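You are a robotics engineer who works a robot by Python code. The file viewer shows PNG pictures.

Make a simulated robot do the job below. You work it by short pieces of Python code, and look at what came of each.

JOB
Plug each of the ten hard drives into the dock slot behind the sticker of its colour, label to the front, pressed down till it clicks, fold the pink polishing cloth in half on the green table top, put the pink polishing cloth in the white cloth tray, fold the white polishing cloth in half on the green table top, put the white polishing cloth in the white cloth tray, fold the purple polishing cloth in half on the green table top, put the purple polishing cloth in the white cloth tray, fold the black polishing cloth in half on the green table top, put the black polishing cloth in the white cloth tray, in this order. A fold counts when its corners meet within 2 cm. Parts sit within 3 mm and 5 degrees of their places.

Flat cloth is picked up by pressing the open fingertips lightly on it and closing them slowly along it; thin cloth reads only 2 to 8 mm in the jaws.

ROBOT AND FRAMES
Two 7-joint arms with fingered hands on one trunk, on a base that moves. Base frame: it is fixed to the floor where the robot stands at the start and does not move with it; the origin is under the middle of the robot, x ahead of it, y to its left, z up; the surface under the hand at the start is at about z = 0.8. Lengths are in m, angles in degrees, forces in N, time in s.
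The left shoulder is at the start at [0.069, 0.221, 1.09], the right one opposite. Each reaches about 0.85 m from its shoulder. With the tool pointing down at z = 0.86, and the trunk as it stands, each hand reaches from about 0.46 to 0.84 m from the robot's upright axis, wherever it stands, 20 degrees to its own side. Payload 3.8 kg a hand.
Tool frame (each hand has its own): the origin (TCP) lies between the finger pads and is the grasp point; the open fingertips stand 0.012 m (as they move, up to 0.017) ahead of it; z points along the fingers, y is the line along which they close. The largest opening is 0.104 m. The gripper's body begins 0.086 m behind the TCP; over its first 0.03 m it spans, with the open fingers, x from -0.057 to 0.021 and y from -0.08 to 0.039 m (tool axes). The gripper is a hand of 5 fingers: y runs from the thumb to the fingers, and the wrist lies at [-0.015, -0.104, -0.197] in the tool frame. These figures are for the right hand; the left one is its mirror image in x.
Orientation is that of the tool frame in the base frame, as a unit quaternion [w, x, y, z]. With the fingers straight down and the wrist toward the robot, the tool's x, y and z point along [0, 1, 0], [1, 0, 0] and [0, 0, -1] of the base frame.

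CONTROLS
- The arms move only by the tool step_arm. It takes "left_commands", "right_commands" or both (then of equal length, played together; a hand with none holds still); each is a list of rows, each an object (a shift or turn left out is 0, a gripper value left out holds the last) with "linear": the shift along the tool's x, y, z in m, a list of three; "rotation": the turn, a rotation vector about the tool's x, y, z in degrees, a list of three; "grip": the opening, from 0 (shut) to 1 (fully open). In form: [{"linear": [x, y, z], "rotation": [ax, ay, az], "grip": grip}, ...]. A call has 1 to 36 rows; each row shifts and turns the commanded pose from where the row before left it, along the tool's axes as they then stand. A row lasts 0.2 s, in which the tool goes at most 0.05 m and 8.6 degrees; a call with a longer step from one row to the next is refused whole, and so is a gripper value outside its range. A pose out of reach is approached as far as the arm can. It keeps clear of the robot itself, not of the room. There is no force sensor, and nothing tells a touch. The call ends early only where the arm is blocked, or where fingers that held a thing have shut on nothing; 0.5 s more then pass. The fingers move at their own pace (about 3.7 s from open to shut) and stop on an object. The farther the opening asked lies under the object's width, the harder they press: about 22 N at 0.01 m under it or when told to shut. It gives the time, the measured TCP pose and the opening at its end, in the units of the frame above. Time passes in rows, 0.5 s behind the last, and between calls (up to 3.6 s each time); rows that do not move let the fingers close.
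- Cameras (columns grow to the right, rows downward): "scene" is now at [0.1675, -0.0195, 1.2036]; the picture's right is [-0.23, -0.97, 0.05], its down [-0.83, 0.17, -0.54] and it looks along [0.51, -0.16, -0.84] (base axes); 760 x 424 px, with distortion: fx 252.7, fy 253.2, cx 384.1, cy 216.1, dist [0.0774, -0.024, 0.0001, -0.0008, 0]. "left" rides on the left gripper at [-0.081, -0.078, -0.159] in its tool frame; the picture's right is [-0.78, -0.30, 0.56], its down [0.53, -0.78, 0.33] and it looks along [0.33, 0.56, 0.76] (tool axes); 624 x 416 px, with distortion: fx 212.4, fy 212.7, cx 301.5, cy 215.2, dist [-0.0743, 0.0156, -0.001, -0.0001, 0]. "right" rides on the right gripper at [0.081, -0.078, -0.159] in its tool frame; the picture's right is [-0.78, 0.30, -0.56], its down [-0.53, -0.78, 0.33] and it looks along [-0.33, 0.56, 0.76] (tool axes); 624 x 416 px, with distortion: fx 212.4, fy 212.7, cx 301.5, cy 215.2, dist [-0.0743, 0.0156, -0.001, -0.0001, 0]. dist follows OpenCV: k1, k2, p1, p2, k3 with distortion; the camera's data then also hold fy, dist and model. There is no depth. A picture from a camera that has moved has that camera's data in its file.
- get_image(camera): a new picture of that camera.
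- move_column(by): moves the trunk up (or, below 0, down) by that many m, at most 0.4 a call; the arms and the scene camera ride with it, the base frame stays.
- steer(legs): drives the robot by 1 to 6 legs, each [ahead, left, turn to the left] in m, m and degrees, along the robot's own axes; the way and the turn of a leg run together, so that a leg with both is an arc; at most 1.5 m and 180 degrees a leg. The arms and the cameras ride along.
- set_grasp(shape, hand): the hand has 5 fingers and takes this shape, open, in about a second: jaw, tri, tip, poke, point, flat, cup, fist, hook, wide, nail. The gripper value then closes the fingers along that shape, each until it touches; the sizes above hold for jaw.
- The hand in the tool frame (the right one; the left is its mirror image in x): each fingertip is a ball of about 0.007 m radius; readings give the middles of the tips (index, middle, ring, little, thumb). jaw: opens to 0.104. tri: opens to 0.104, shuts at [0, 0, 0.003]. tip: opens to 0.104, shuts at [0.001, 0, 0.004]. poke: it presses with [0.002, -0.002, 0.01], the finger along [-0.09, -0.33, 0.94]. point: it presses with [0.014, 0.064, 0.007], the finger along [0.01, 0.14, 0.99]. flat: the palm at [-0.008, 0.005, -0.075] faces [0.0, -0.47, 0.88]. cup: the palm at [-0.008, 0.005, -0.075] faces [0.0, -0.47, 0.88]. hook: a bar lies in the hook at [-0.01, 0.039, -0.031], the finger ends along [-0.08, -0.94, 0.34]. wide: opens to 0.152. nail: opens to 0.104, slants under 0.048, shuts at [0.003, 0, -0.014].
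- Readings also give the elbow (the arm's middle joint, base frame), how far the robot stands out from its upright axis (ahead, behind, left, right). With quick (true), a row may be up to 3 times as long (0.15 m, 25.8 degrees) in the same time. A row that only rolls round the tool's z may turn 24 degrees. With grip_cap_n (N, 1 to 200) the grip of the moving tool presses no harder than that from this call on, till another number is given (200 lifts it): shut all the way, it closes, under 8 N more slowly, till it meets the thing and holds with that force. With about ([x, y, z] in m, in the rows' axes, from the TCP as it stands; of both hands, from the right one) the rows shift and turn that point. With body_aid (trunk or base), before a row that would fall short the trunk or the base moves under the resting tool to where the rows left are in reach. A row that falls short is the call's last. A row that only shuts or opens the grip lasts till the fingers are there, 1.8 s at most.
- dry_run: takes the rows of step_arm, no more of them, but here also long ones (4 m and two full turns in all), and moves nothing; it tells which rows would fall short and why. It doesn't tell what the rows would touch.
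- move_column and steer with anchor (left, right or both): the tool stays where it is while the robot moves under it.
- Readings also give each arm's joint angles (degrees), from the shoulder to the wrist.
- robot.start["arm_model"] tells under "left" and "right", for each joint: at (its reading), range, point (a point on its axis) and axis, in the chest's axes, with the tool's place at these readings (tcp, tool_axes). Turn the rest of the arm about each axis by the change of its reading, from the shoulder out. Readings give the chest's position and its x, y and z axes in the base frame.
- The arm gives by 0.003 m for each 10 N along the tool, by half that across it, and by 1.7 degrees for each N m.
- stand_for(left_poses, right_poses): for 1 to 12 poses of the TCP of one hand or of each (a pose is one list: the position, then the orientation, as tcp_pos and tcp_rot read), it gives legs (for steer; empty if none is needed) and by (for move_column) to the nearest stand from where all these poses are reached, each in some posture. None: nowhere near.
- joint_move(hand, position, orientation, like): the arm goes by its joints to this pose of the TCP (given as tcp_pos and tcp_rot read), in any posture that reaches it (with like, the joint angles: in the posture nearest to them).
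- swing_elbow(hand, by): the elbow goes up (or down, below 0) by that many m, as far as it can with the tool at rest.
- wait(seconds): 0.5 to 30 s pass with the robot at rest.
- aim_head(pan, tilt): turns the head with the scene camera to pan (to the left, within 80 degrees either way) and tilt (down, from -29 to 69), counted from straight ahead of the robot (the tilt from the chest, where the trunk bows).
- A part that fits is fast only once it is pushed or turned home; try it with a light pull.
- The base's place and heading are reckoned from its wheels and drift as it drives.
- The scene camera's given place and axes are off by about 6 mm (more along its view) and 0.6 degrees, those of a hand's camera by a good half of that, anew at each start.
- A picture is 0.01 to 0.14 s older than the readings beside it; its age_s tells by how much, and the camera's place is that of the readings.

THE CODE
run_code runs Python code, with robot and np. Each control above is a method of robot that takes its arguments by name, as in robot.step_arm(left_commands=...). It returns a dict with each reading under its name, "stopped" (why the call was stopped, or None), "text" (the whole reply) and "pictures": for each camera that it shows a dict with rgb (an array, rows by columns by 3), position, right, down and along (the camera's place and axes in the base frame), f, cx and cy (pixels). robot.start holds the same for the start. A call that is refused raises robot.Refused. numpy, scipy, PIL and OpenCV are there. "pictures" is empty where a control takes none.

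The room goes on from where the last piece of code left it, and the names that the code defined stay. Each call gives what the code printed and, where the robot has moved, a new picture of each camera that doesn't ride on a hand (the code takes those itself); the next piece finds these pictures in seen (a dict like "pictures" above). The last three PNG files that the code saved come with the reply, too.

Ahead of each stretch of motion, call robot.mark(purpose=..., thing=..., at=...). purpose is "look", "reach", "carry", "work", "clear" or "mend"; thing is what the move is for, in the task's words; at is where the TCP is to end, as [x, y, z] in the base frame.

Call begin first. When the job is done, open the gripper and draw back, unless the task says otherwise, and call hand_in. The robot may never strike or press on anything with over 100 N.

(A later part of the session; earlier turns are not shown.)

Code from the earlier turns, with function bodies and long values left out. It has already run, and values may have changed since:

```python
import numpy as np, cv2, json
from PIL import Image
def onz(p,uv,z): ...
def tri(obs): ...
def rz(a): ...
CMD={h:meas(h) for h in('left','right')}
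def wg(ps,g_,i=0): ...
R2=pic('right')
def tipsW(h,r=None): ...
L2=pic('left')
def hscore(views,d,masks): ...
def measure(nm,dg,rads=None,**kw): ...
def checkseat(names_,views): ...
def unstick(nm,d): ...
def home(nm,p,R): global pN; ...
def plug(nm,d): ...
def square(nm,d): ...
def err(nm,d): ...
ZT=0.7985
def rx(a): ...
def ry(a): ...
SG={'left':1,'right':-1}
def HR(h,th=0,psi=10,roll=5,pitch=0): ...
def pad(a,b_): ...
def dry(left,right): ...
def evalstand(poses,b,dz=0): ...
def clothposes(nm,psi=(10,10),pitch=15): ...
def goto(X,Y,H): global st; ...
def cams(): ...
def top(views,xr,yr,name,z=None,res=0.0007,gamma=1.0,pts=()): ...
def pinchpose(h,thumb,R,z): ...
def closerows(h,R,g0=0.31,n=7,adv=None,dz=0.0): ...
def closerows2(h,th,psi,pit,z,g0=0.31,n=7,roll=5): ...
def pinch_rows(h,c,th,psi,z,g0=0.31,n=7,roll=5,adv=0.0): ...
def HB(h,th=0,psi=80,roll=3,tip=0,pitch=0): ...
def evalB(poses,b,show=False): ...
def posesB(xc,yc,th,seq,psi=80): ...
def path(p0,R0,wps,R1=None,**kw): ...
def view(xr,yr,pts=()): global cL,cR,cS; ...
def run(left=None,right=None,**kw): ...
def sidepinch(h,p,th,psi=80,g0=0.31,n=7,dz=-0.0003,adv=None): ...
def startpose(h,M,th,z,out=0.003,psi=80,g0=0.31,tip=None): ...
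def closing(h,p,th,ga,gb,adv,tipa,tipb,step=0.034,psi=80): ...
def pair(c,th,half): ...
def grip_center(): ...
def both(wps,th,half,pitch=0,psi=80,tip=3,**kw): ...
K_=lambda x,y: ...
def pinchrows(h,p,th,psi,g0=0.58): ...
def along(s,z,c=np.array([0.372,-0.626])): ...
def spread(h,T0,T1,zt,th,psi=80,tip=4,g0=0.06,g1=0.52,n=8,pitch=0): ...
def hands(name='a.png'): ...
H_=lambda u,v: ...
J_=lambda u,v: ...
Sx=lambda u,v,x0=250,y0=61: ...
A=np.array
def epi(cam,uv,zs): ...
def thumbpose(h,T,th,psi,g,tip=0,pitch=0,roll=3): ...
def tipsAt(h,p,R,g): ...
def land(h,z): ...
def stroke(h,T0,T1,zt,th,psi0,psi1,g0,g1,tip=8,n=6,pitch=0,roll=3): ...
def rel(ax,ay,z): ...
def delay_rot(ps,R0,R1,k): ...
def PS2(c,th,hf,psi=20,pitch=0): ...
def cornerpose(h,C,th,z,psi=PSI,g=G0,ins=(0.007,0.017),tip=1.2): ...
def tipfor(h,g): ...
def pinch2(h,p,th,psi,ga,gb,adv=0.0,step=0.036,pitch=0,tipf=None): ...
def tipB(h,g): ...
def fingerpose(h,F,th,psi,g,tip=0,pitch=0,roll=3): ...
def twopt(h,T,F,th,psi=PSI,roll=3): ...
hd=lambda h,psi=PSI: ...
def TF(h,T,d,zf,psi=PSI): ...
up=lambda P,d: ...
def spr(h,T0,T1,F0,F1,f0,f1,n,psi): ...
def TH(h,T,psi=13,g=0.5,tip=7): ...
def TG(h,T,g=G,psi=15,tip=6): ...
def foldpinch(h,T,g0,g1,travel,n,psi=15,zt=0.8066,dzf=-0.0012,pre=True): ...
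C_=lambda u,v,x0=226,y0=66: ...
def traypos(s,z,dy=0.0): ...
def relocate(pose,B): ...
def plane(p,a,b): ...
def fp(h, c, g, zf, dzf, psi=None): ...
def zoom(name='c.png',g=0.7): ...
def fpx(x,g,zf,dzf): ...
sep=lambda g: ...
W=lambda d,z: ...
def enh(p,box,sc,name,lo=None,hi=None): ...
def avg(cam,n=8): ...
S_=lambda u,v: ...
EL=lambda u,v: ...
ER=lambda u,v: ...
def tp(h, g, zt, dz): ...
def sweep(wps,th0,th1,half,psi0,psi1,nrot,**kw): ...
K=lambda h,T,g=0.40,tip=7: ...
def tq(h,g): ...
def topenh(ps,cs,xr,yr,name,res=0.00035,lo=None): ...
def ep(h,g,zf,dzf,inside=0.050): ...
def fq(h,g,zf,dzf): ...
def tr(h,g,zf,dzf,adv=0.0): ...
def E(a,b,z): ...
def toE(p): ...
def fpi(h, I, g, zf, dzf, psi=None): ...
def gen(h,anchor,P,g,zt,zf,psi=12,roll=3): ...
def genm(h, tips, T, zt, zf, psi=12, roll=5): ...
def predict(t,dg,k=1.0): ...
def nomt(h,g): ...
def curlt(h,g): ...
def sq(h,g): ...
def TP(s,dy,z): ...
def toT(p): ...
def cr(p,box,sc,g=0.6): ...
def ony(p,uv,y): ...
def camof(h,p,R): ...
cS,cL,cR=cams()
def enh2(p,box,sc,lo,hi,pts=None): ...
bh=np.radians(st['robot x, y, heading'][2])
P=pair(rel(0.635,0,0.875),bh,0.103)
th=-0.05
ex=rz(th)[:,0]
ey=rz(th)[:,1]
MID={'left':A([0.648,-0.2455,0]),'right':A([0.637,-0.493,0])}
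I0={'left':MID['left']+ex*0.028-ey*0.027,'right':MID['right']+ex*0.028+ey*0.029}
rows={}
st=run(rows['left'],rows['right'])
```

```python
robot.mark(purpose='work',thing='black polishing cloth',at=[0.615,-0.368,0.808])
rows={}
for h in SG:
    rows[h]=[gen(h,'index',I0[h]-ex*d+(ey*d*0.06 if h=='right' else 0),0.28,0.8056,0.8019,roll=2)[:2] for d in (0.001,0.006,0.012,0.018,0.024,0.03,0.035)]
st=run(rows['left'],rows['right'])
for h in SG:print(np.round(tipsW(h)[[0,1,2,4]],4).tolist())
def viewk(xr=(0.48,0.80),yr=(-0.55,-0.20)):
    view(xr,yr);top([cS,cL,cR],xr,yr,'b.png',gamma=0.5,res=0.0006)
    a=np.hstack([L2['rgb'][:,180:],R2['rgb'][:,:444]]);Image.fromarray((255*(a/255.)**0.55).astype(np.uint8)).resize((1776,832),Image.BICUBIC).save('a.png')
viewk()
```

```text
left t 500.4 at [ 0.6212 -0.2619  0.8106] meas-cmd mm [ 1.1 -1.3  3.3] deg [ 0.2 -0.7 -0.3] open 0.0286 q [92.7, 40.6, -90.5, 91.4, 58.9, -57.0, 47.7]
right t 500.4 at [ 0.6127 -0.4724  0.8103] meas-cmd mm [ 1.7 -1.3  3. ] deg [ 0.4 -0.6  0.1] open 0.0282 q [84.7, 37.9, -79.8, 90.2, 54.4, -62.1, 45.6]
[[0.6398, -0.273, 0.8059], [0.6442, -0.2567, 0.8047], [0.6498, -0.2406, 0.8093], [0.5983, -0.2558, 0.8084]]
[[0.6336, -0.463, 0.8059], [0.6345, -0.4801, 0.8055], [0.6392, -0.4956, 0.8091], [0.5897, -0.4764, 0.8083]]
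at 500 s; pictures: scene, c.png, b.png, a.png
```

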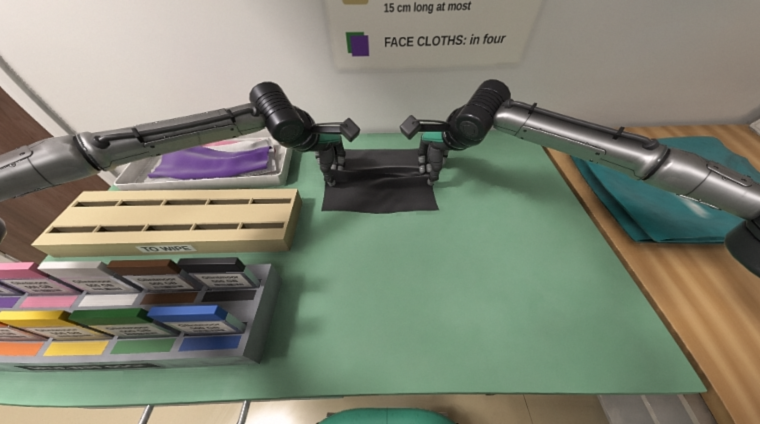

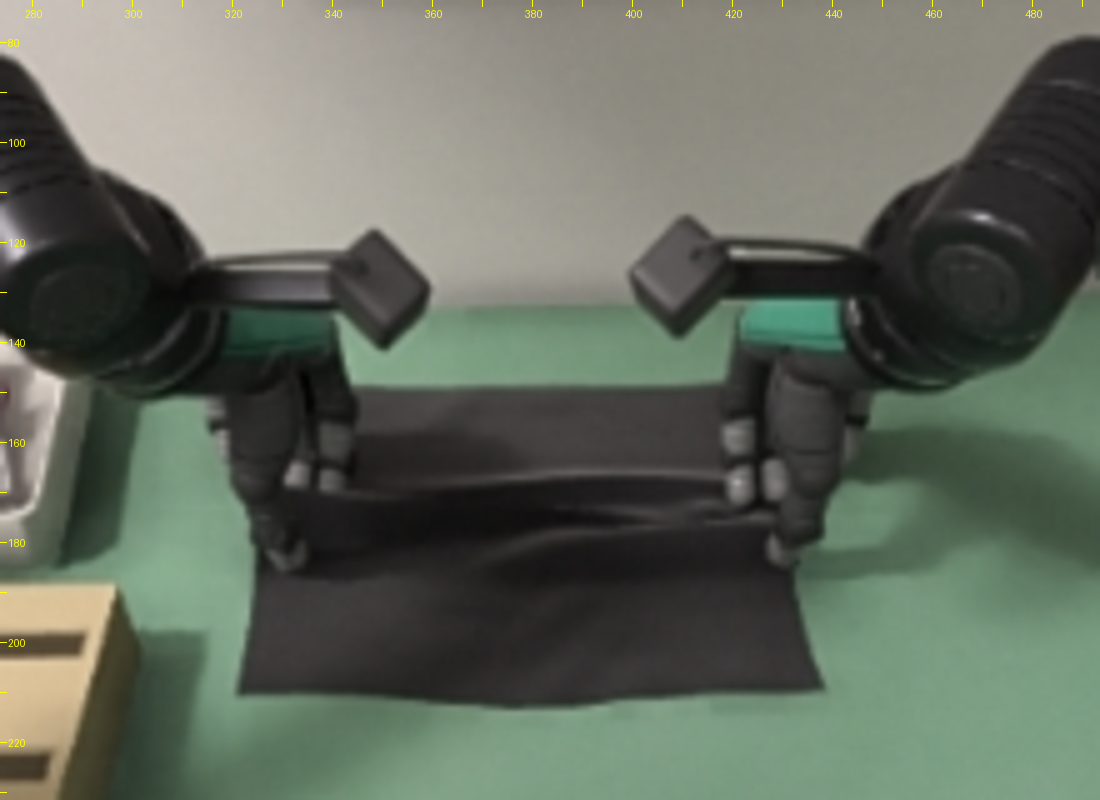

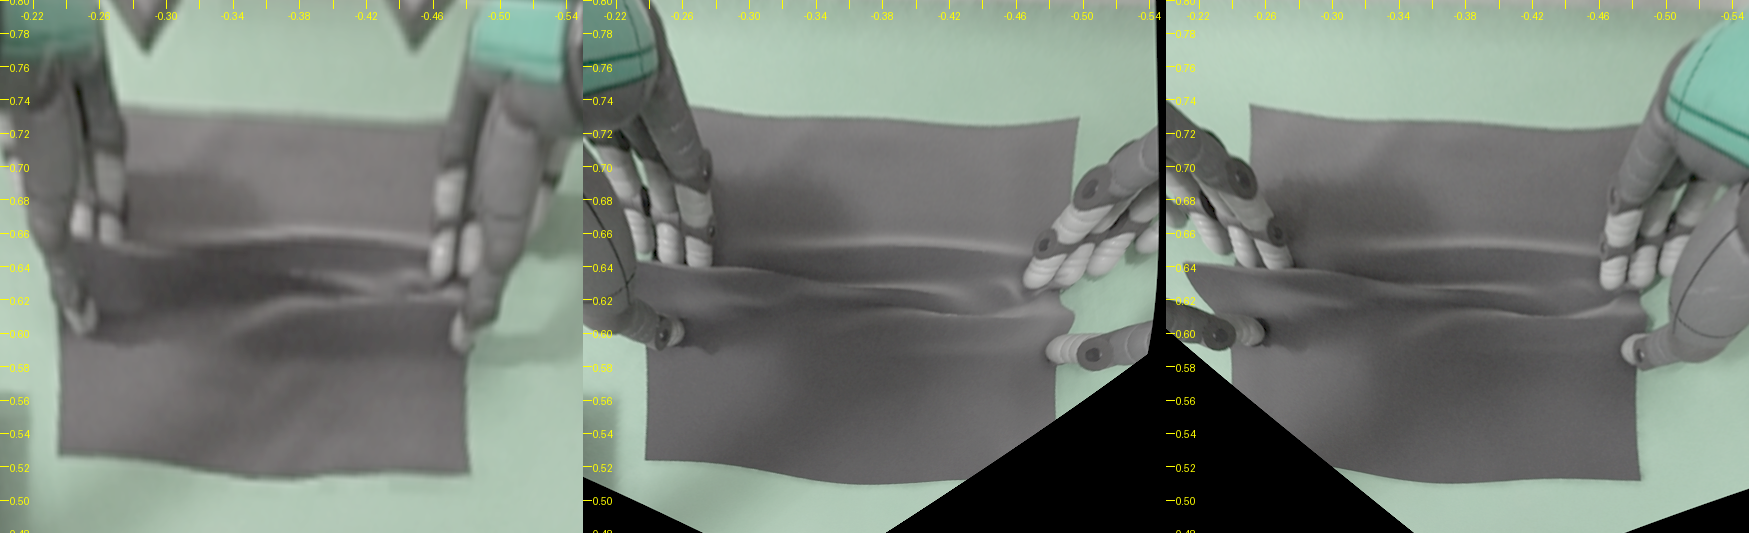

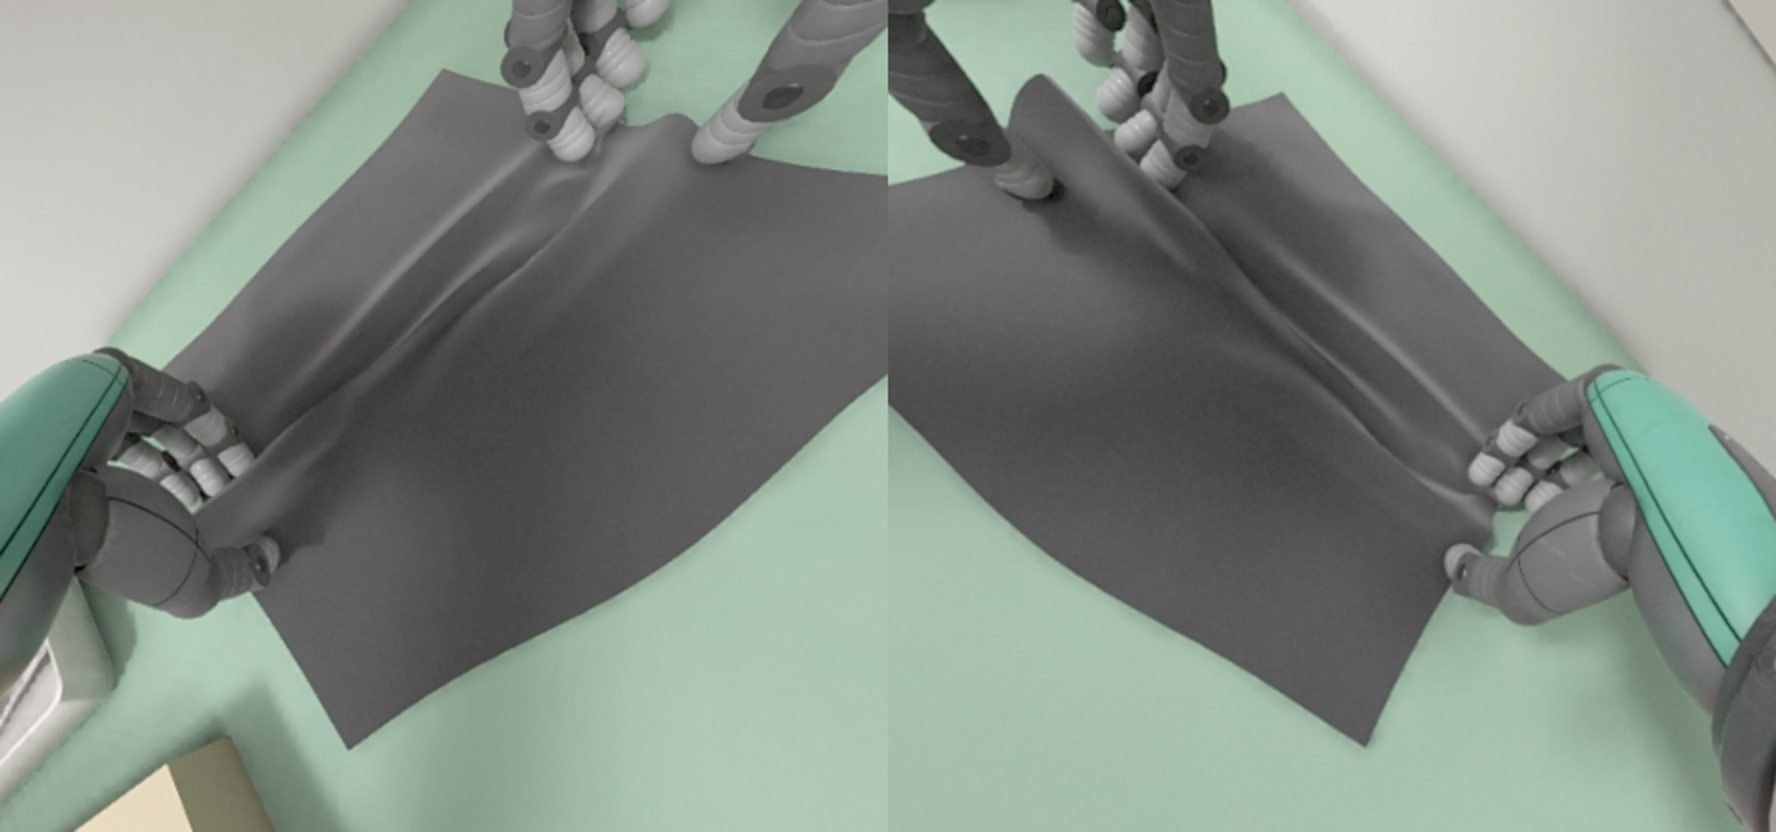

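```python
Lm=avg('left',10);Rm=avg('right',10);Sm=avg('scene',8)
Image.fromarray(enh2(Lm,(430,30,560,130),12,10,75)).save('a.png')
Image.fromarray(enh2(Rm,(240,200,340,290),12,10,75)).save('b.png')
Image.fromarray(enh2(Sm,(385,150,450,195),20,15,90)).save('t.png')
```

```text
at 500 s; pictures: a.png, b.png, t.png
```

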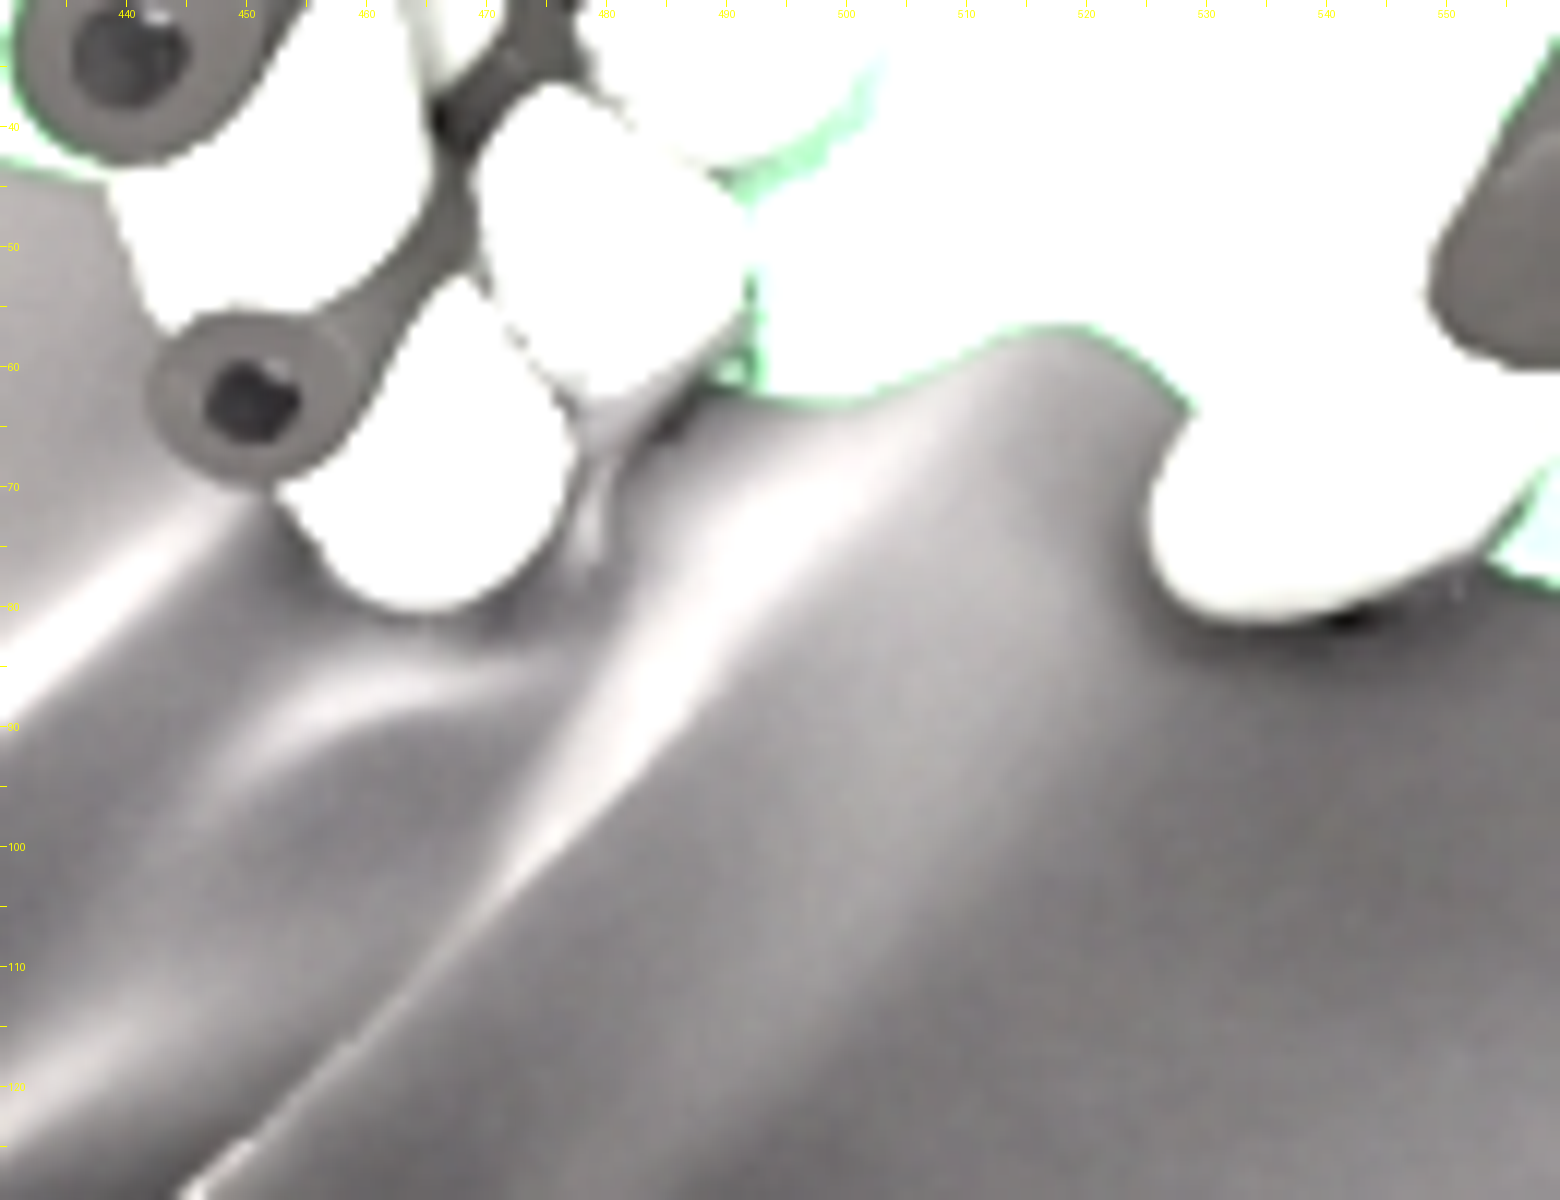

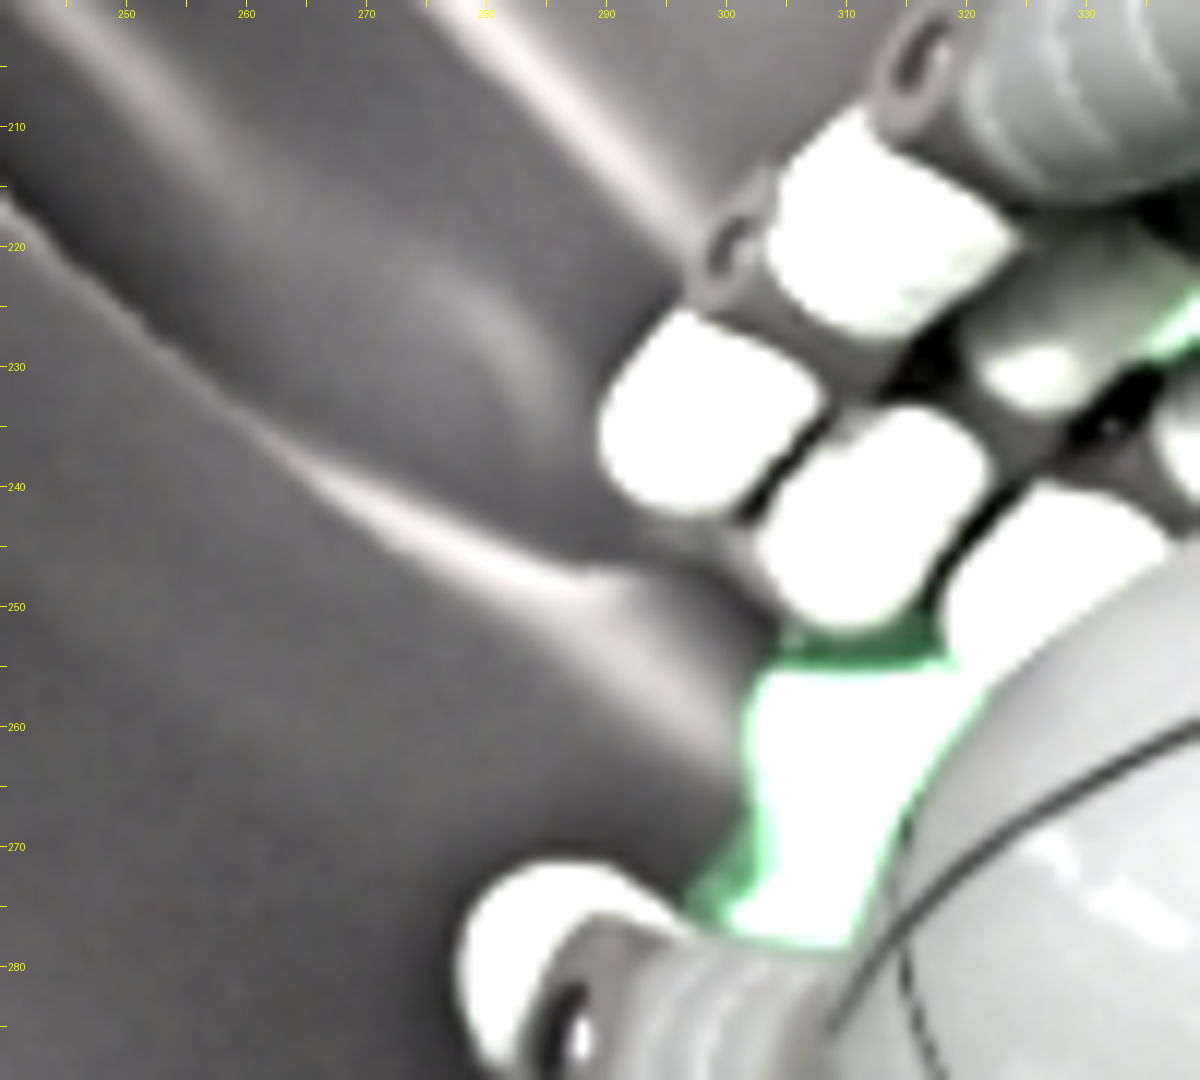

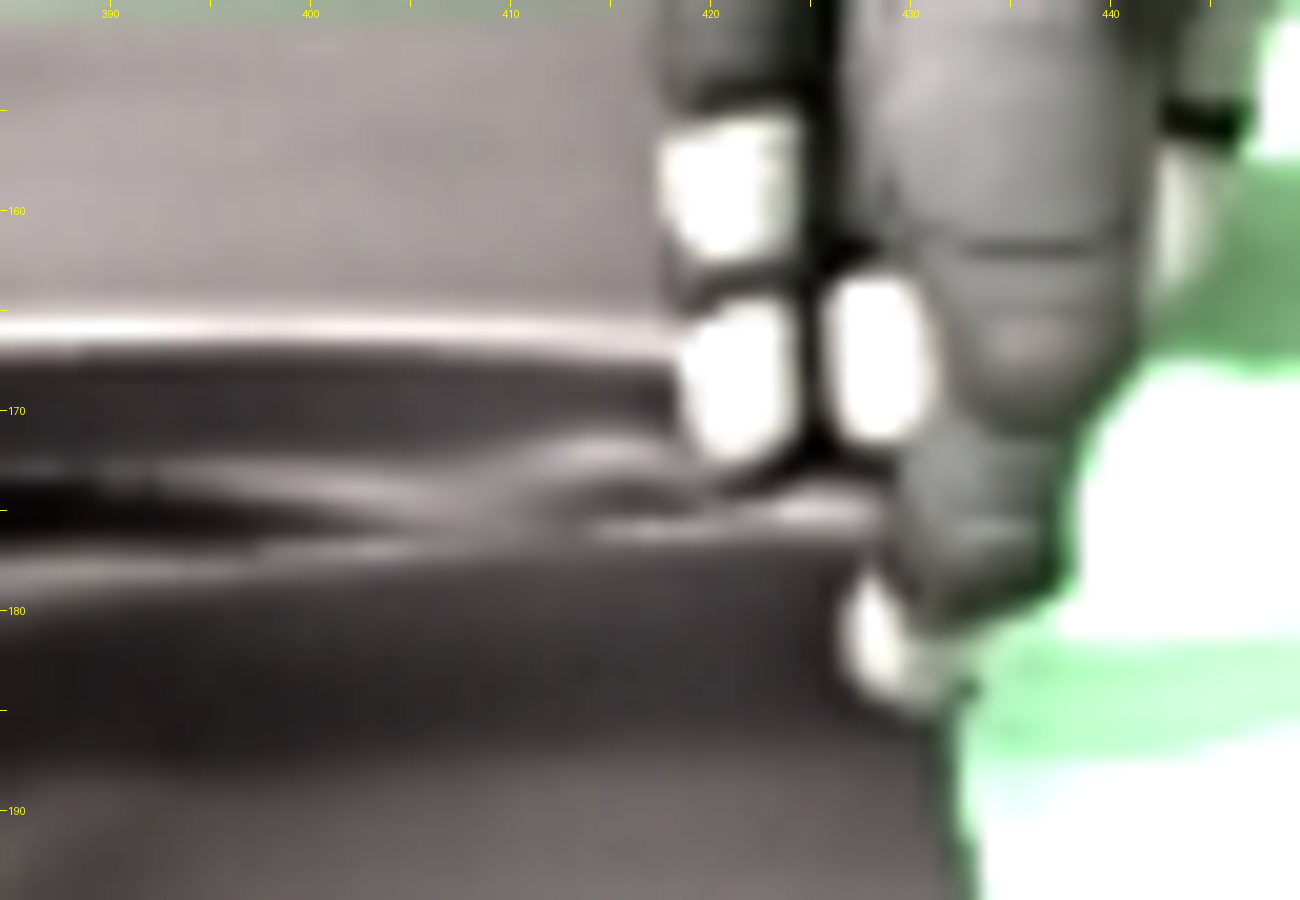

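```python
def cen_pose(h,c,g,zt,zf,psi=12,roll=2):
    p,R,_=gen(h,'thumb',(0,0),g,zt,zf,psi=psi,roll=roll);return (A([c[0],c[1],p[2]]),R,g)
robot.mark(purpose='mend',thing='black polishing cloth',at=[0.615,-0.402,0.808])
rows={}
for h in SG:
    c=CMD[h][0][:2].copy();gm={'left':0.60,'right':0.63}[h]
    rows[h]=[cen_pose(h,c,0.28,0.8034,0.8021)[:2]]+[cen_pose(h,c,g,0.8034,0.8021) for g in np.linspace(0.28,gm,8)[1:]]
    rows[h]+=[rows[h][-1][:2]]
st=run(rows['left'],rows['right'])
for h in SG:print(np.round(tipsW(h)[[0,1,4]],4).tolist())
viewk((0.46,0.80),(-0.55,-0.20))
```

```text
left t 503.4 at [ 0.618  -0.2619  0.8097] meas-cmd mm [-2.1 -1.3  3.4] deg [ 0.5  0.2 -0.2] open 0.0566 q [91.9, 42.1, -90.6, 94.1, 55.3, -55.5, 50.5]
right t 503.4 at [ 0.6103 -0.4723  0.8092] meas-cmd mm [-0.7 -1.2  2.9] deg [ 0.1 -0.2  0.2] open 0.0558 q [83.6, 39.4, -80.0, 93.0, 50.7, -60.5, 48.0]
[[0.6461, -0.2758, 0.8055], [0.6597, -0.2618, 0.8055], [0.5838, -0.2524, 0.8065]]
[[0.6397, -0.462, 0.8064], [0.65, -0.4772, 0.8047], [0.5771, -0.4779, 0.8063]]
at 504 s; pictures: scene, c.png, b.png, a.png
```

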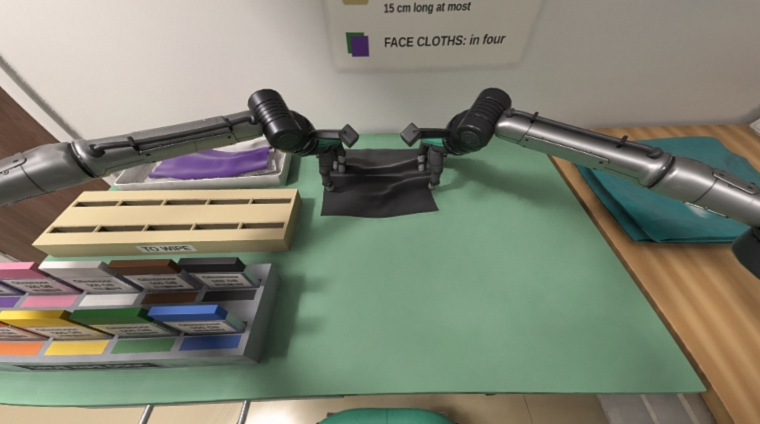

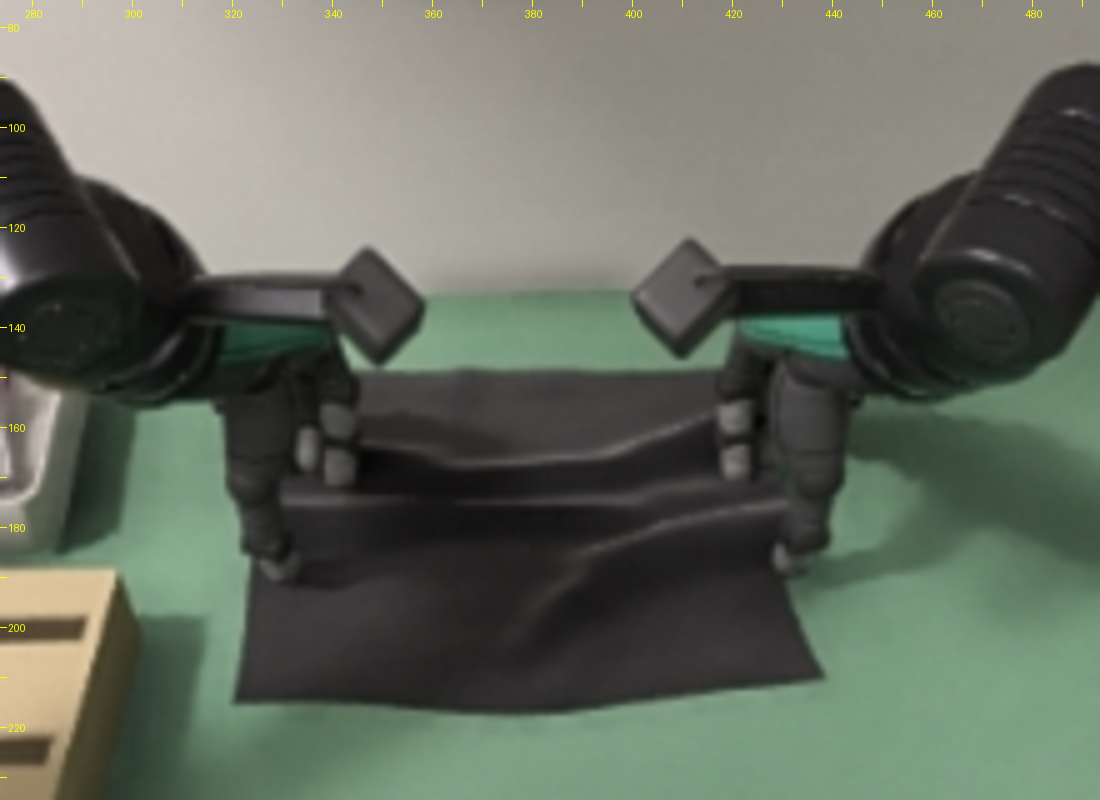

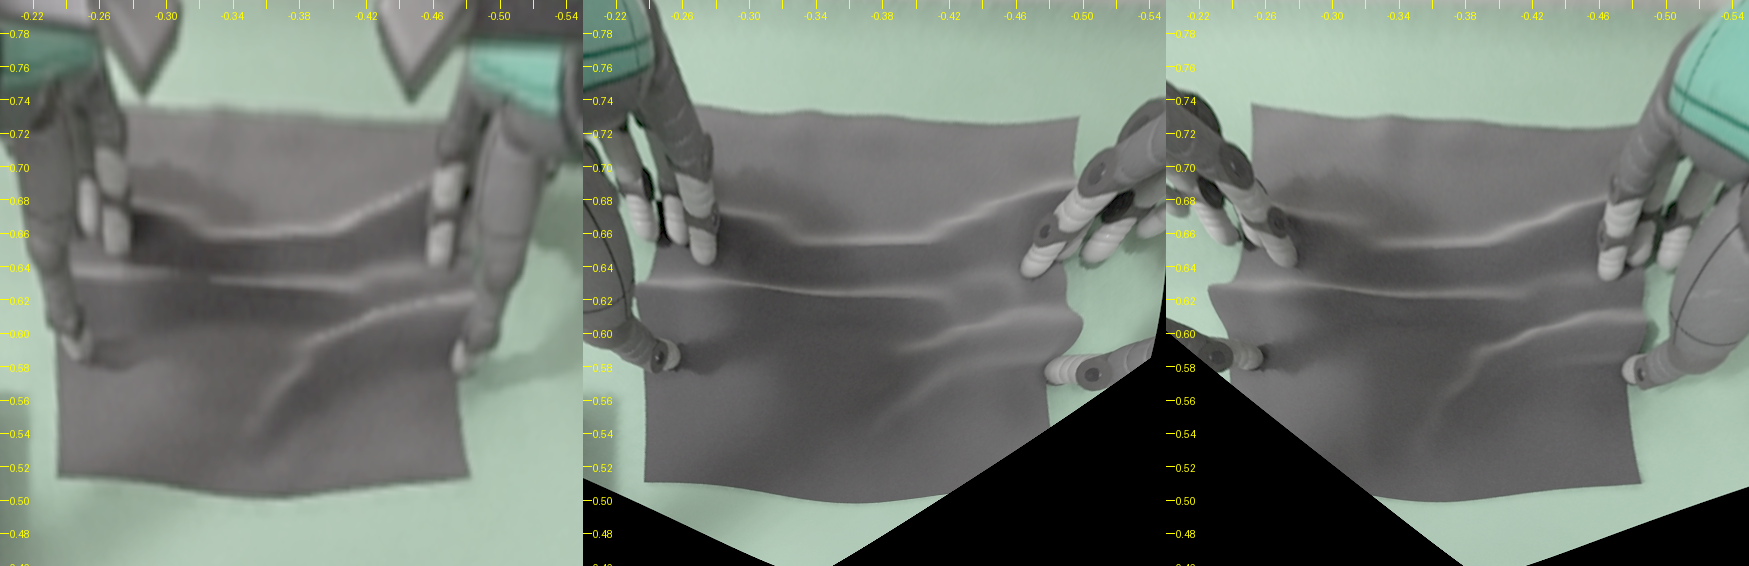

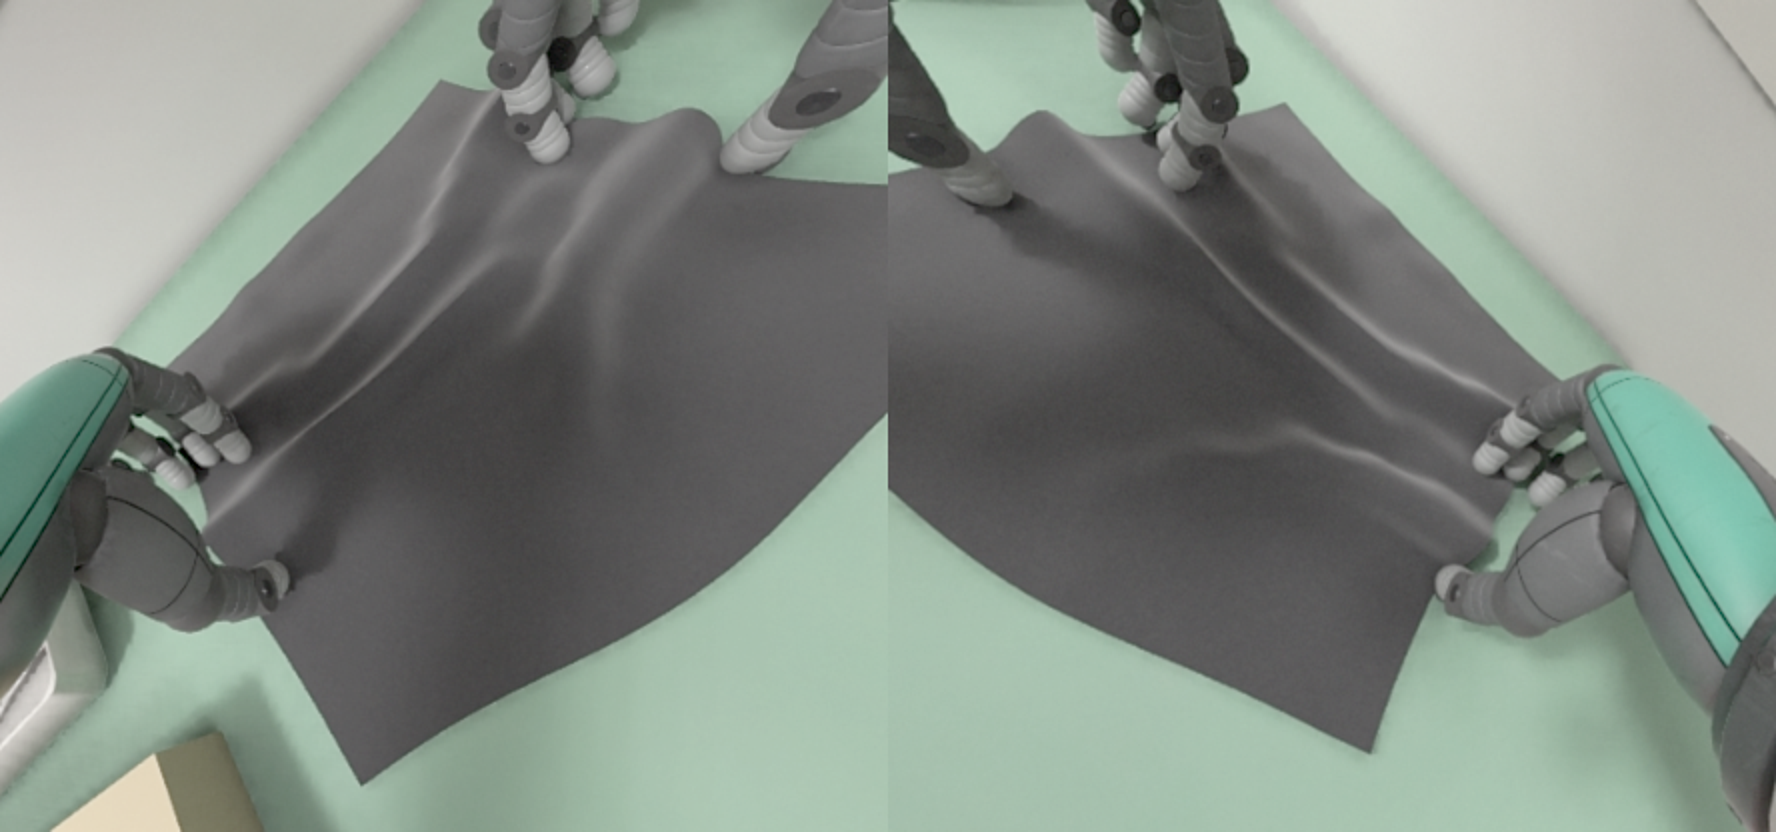

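```python
Lm=avg('left',10);Rm=avg('right',10)
print(tri([(cL,(530,54)),(cR,(303.5,267.5))]),tri([(cL,(282.5,262.5)),(cR,(77.5,55))]))
print('NL',onz(cL,A([180+361/2,784/2]),ZT+0.001),'NR',onz(cR,A([(1370-888)/2,752/2]),ZT+0.001),'FL',onz(cR,A([(1284-888)/2,103/2]),ZT+0.001),'FR',onz(cL,A([180+441/2,80/2]),ZT+0.001))
Image.fromarray(enh2(Lm,(400,30,570,140),10,15,95)).save('a.png')
Image.fromarray(enh2(Rm,(30,30,200,140),10,15,95)).save('t.png')
```

```text
(array([ 0.5966302 , -0.48115822,  0.81834962]), [array([-3.4, -2.3]), array([-2. ,  2.5])]) (array([ 0.61638412, -0.24575044,  0.81896786]), [array([0.8, 0.7]), array([ 0.8, -0.9])])
NL [ 0.51079627 -0.23714151  0.7995    ] NR [ 0.51016372 -0.48531315  0.7995    ] FL [ 0.7367841 -0.2520856  0.7995   ] FR [ 0.72817186 -0.49696475  0.7995    ]
at 504 s; pictures: a.png, t.png
```

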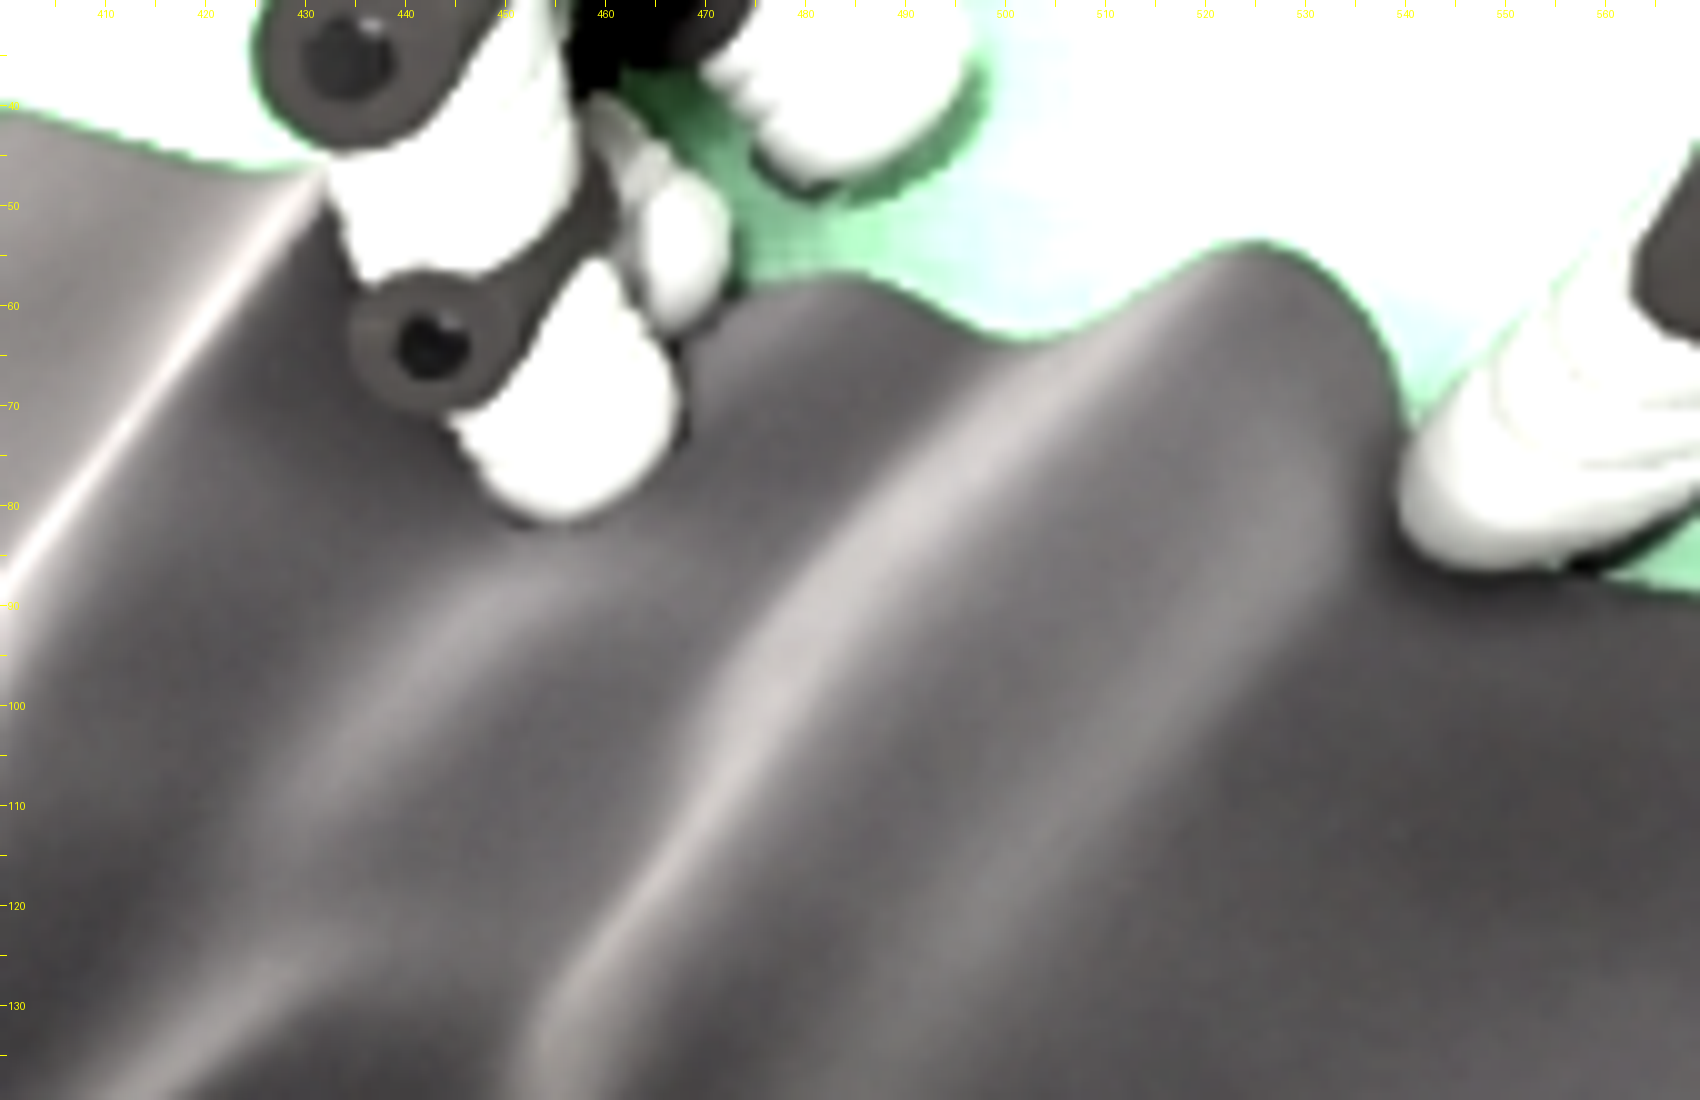

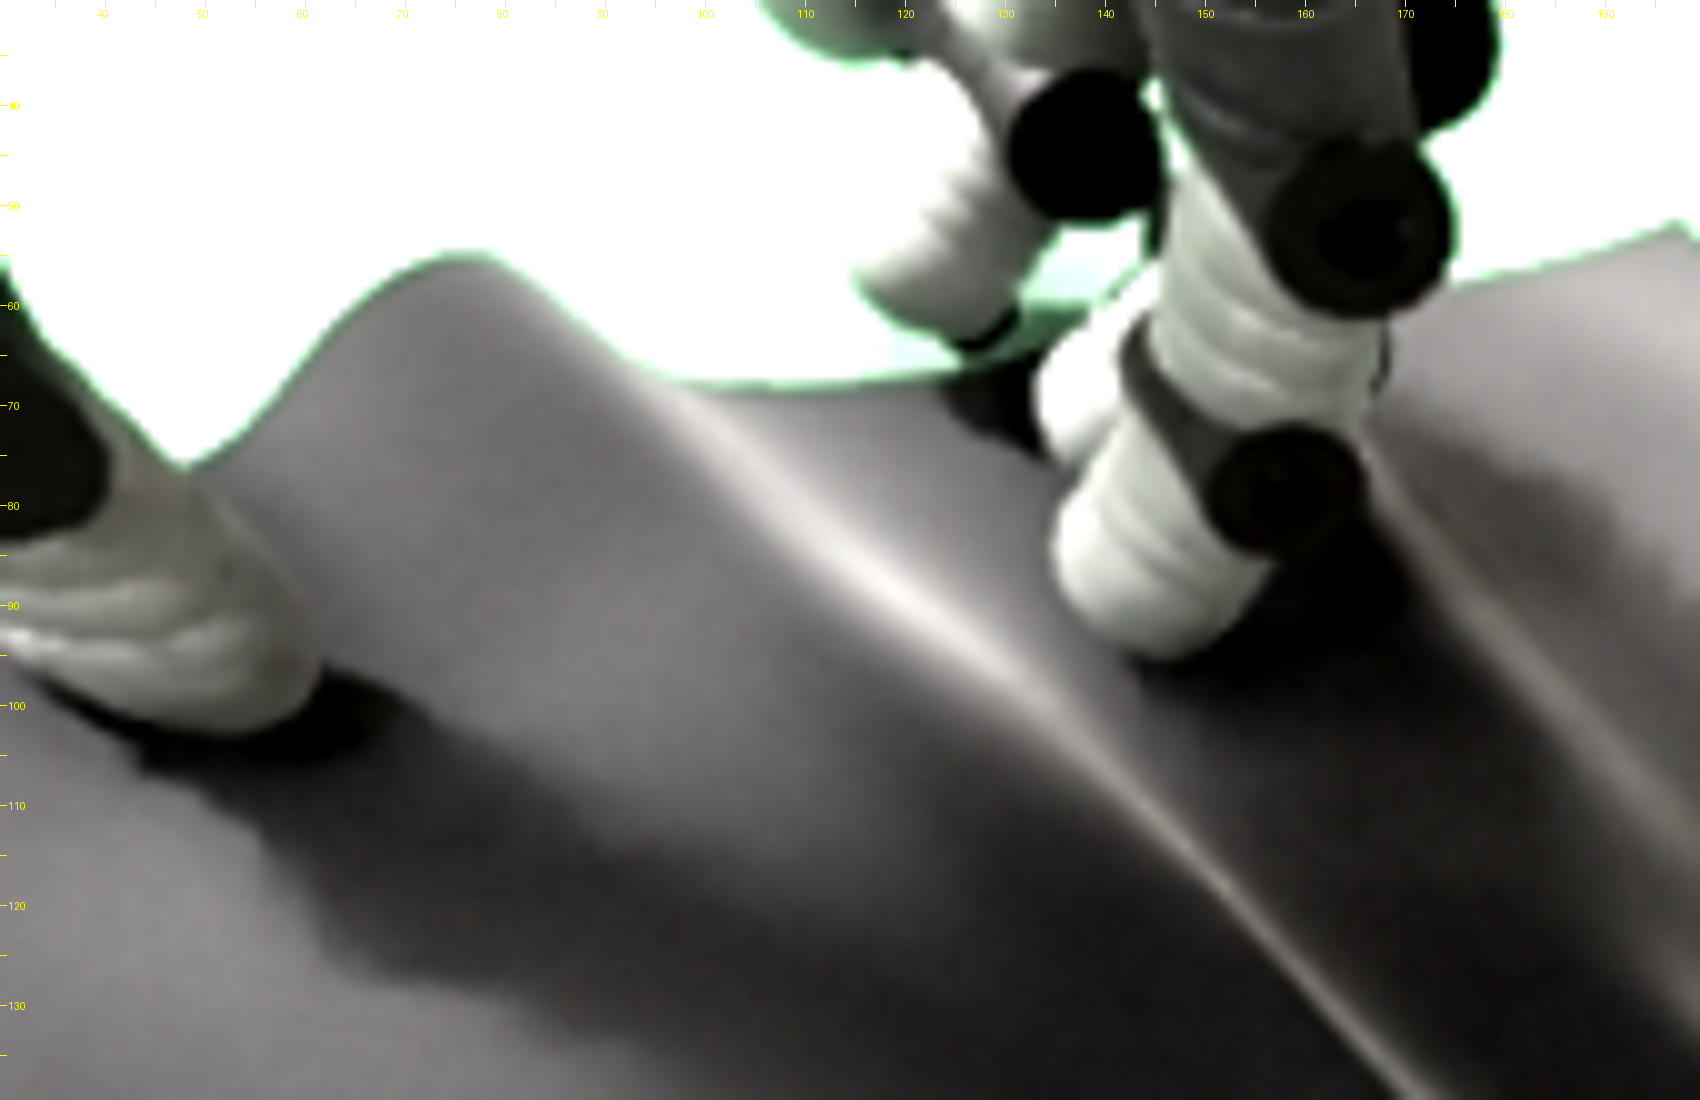

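```python
robot.mark(purpose='work',thing='black polishing cloth',at=[0.628,-0.368,0.808])
IA={'left':A([0.650,-0.2745]),'right':A([0.643,-0.4615])};GA={'left':(0.56,0.28),'right':(0.58,0.235)}
rows={}
for h in SG:
    g0,g1=GA[h];c=CMD[h][0][:2]
    rows[h]=[cen_pose(h,c,{'left':0.6,'right':0.63}[h],0.8062,0.8025)[:2]]+[gen(h,'index',IA[h],g,0.8059,0.8025,roll=2) for g in np.linspace(g0,g1,8)]
    rows[h]+=[rows[h][-1][:2]]
st=run(rows['left'],rows['right'])
for h in SG:print(np.round(tipsW(h)[[0,1,4]],4).tolist(),st[h+'_fingertips'][4])
viewk((0.46,0.80),(-0.55,-0.20))
Lm=avg('left',10);Rm=avg('right',10)
Image.fromarray(np.hstack([enh2(Rm,(40,20,190,130),6,15,95),enh2(Lm,(410,20,560,130),6,15,95)])).save('t.png')
```

```text
left t 506.5 at [ 0.6303 -0.2639  0.8094] meas-cmd mm [-0.1 -0.9  1.7] deg [ 0.3 -0.3 -0.4] open 0.0264 q [92.3, 39.2, -89.9, 88.9, 59.2, -56.5, 46.4]
right t 506.5 at [ 0.6248 -0.472   0.8084] meas-cmd mm [ 0.1 -1.3  0.7] deg [ 0.2 -0.4 -0.2] open 0.0174 q [84.7, 35.8, -79.2, 86.4, 54.9, -62.0, 43.9]
[[0.6413, -0.2728, 0.8073], [0.6542, -0.2583, 0.8048], [0.6219, -0.2626, 0.8104]] [-0.001, -0.0085, -0.0006]
[[0.6351, -0.4637, 0.8042], [0.6405, -0.4797, 0.8048], [0.615, -0.4737, 0.8076]] [-0.0002, -0.0099, 0.0013]
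at 507 s; pictures: scene, b.png, a.png, t.png
```

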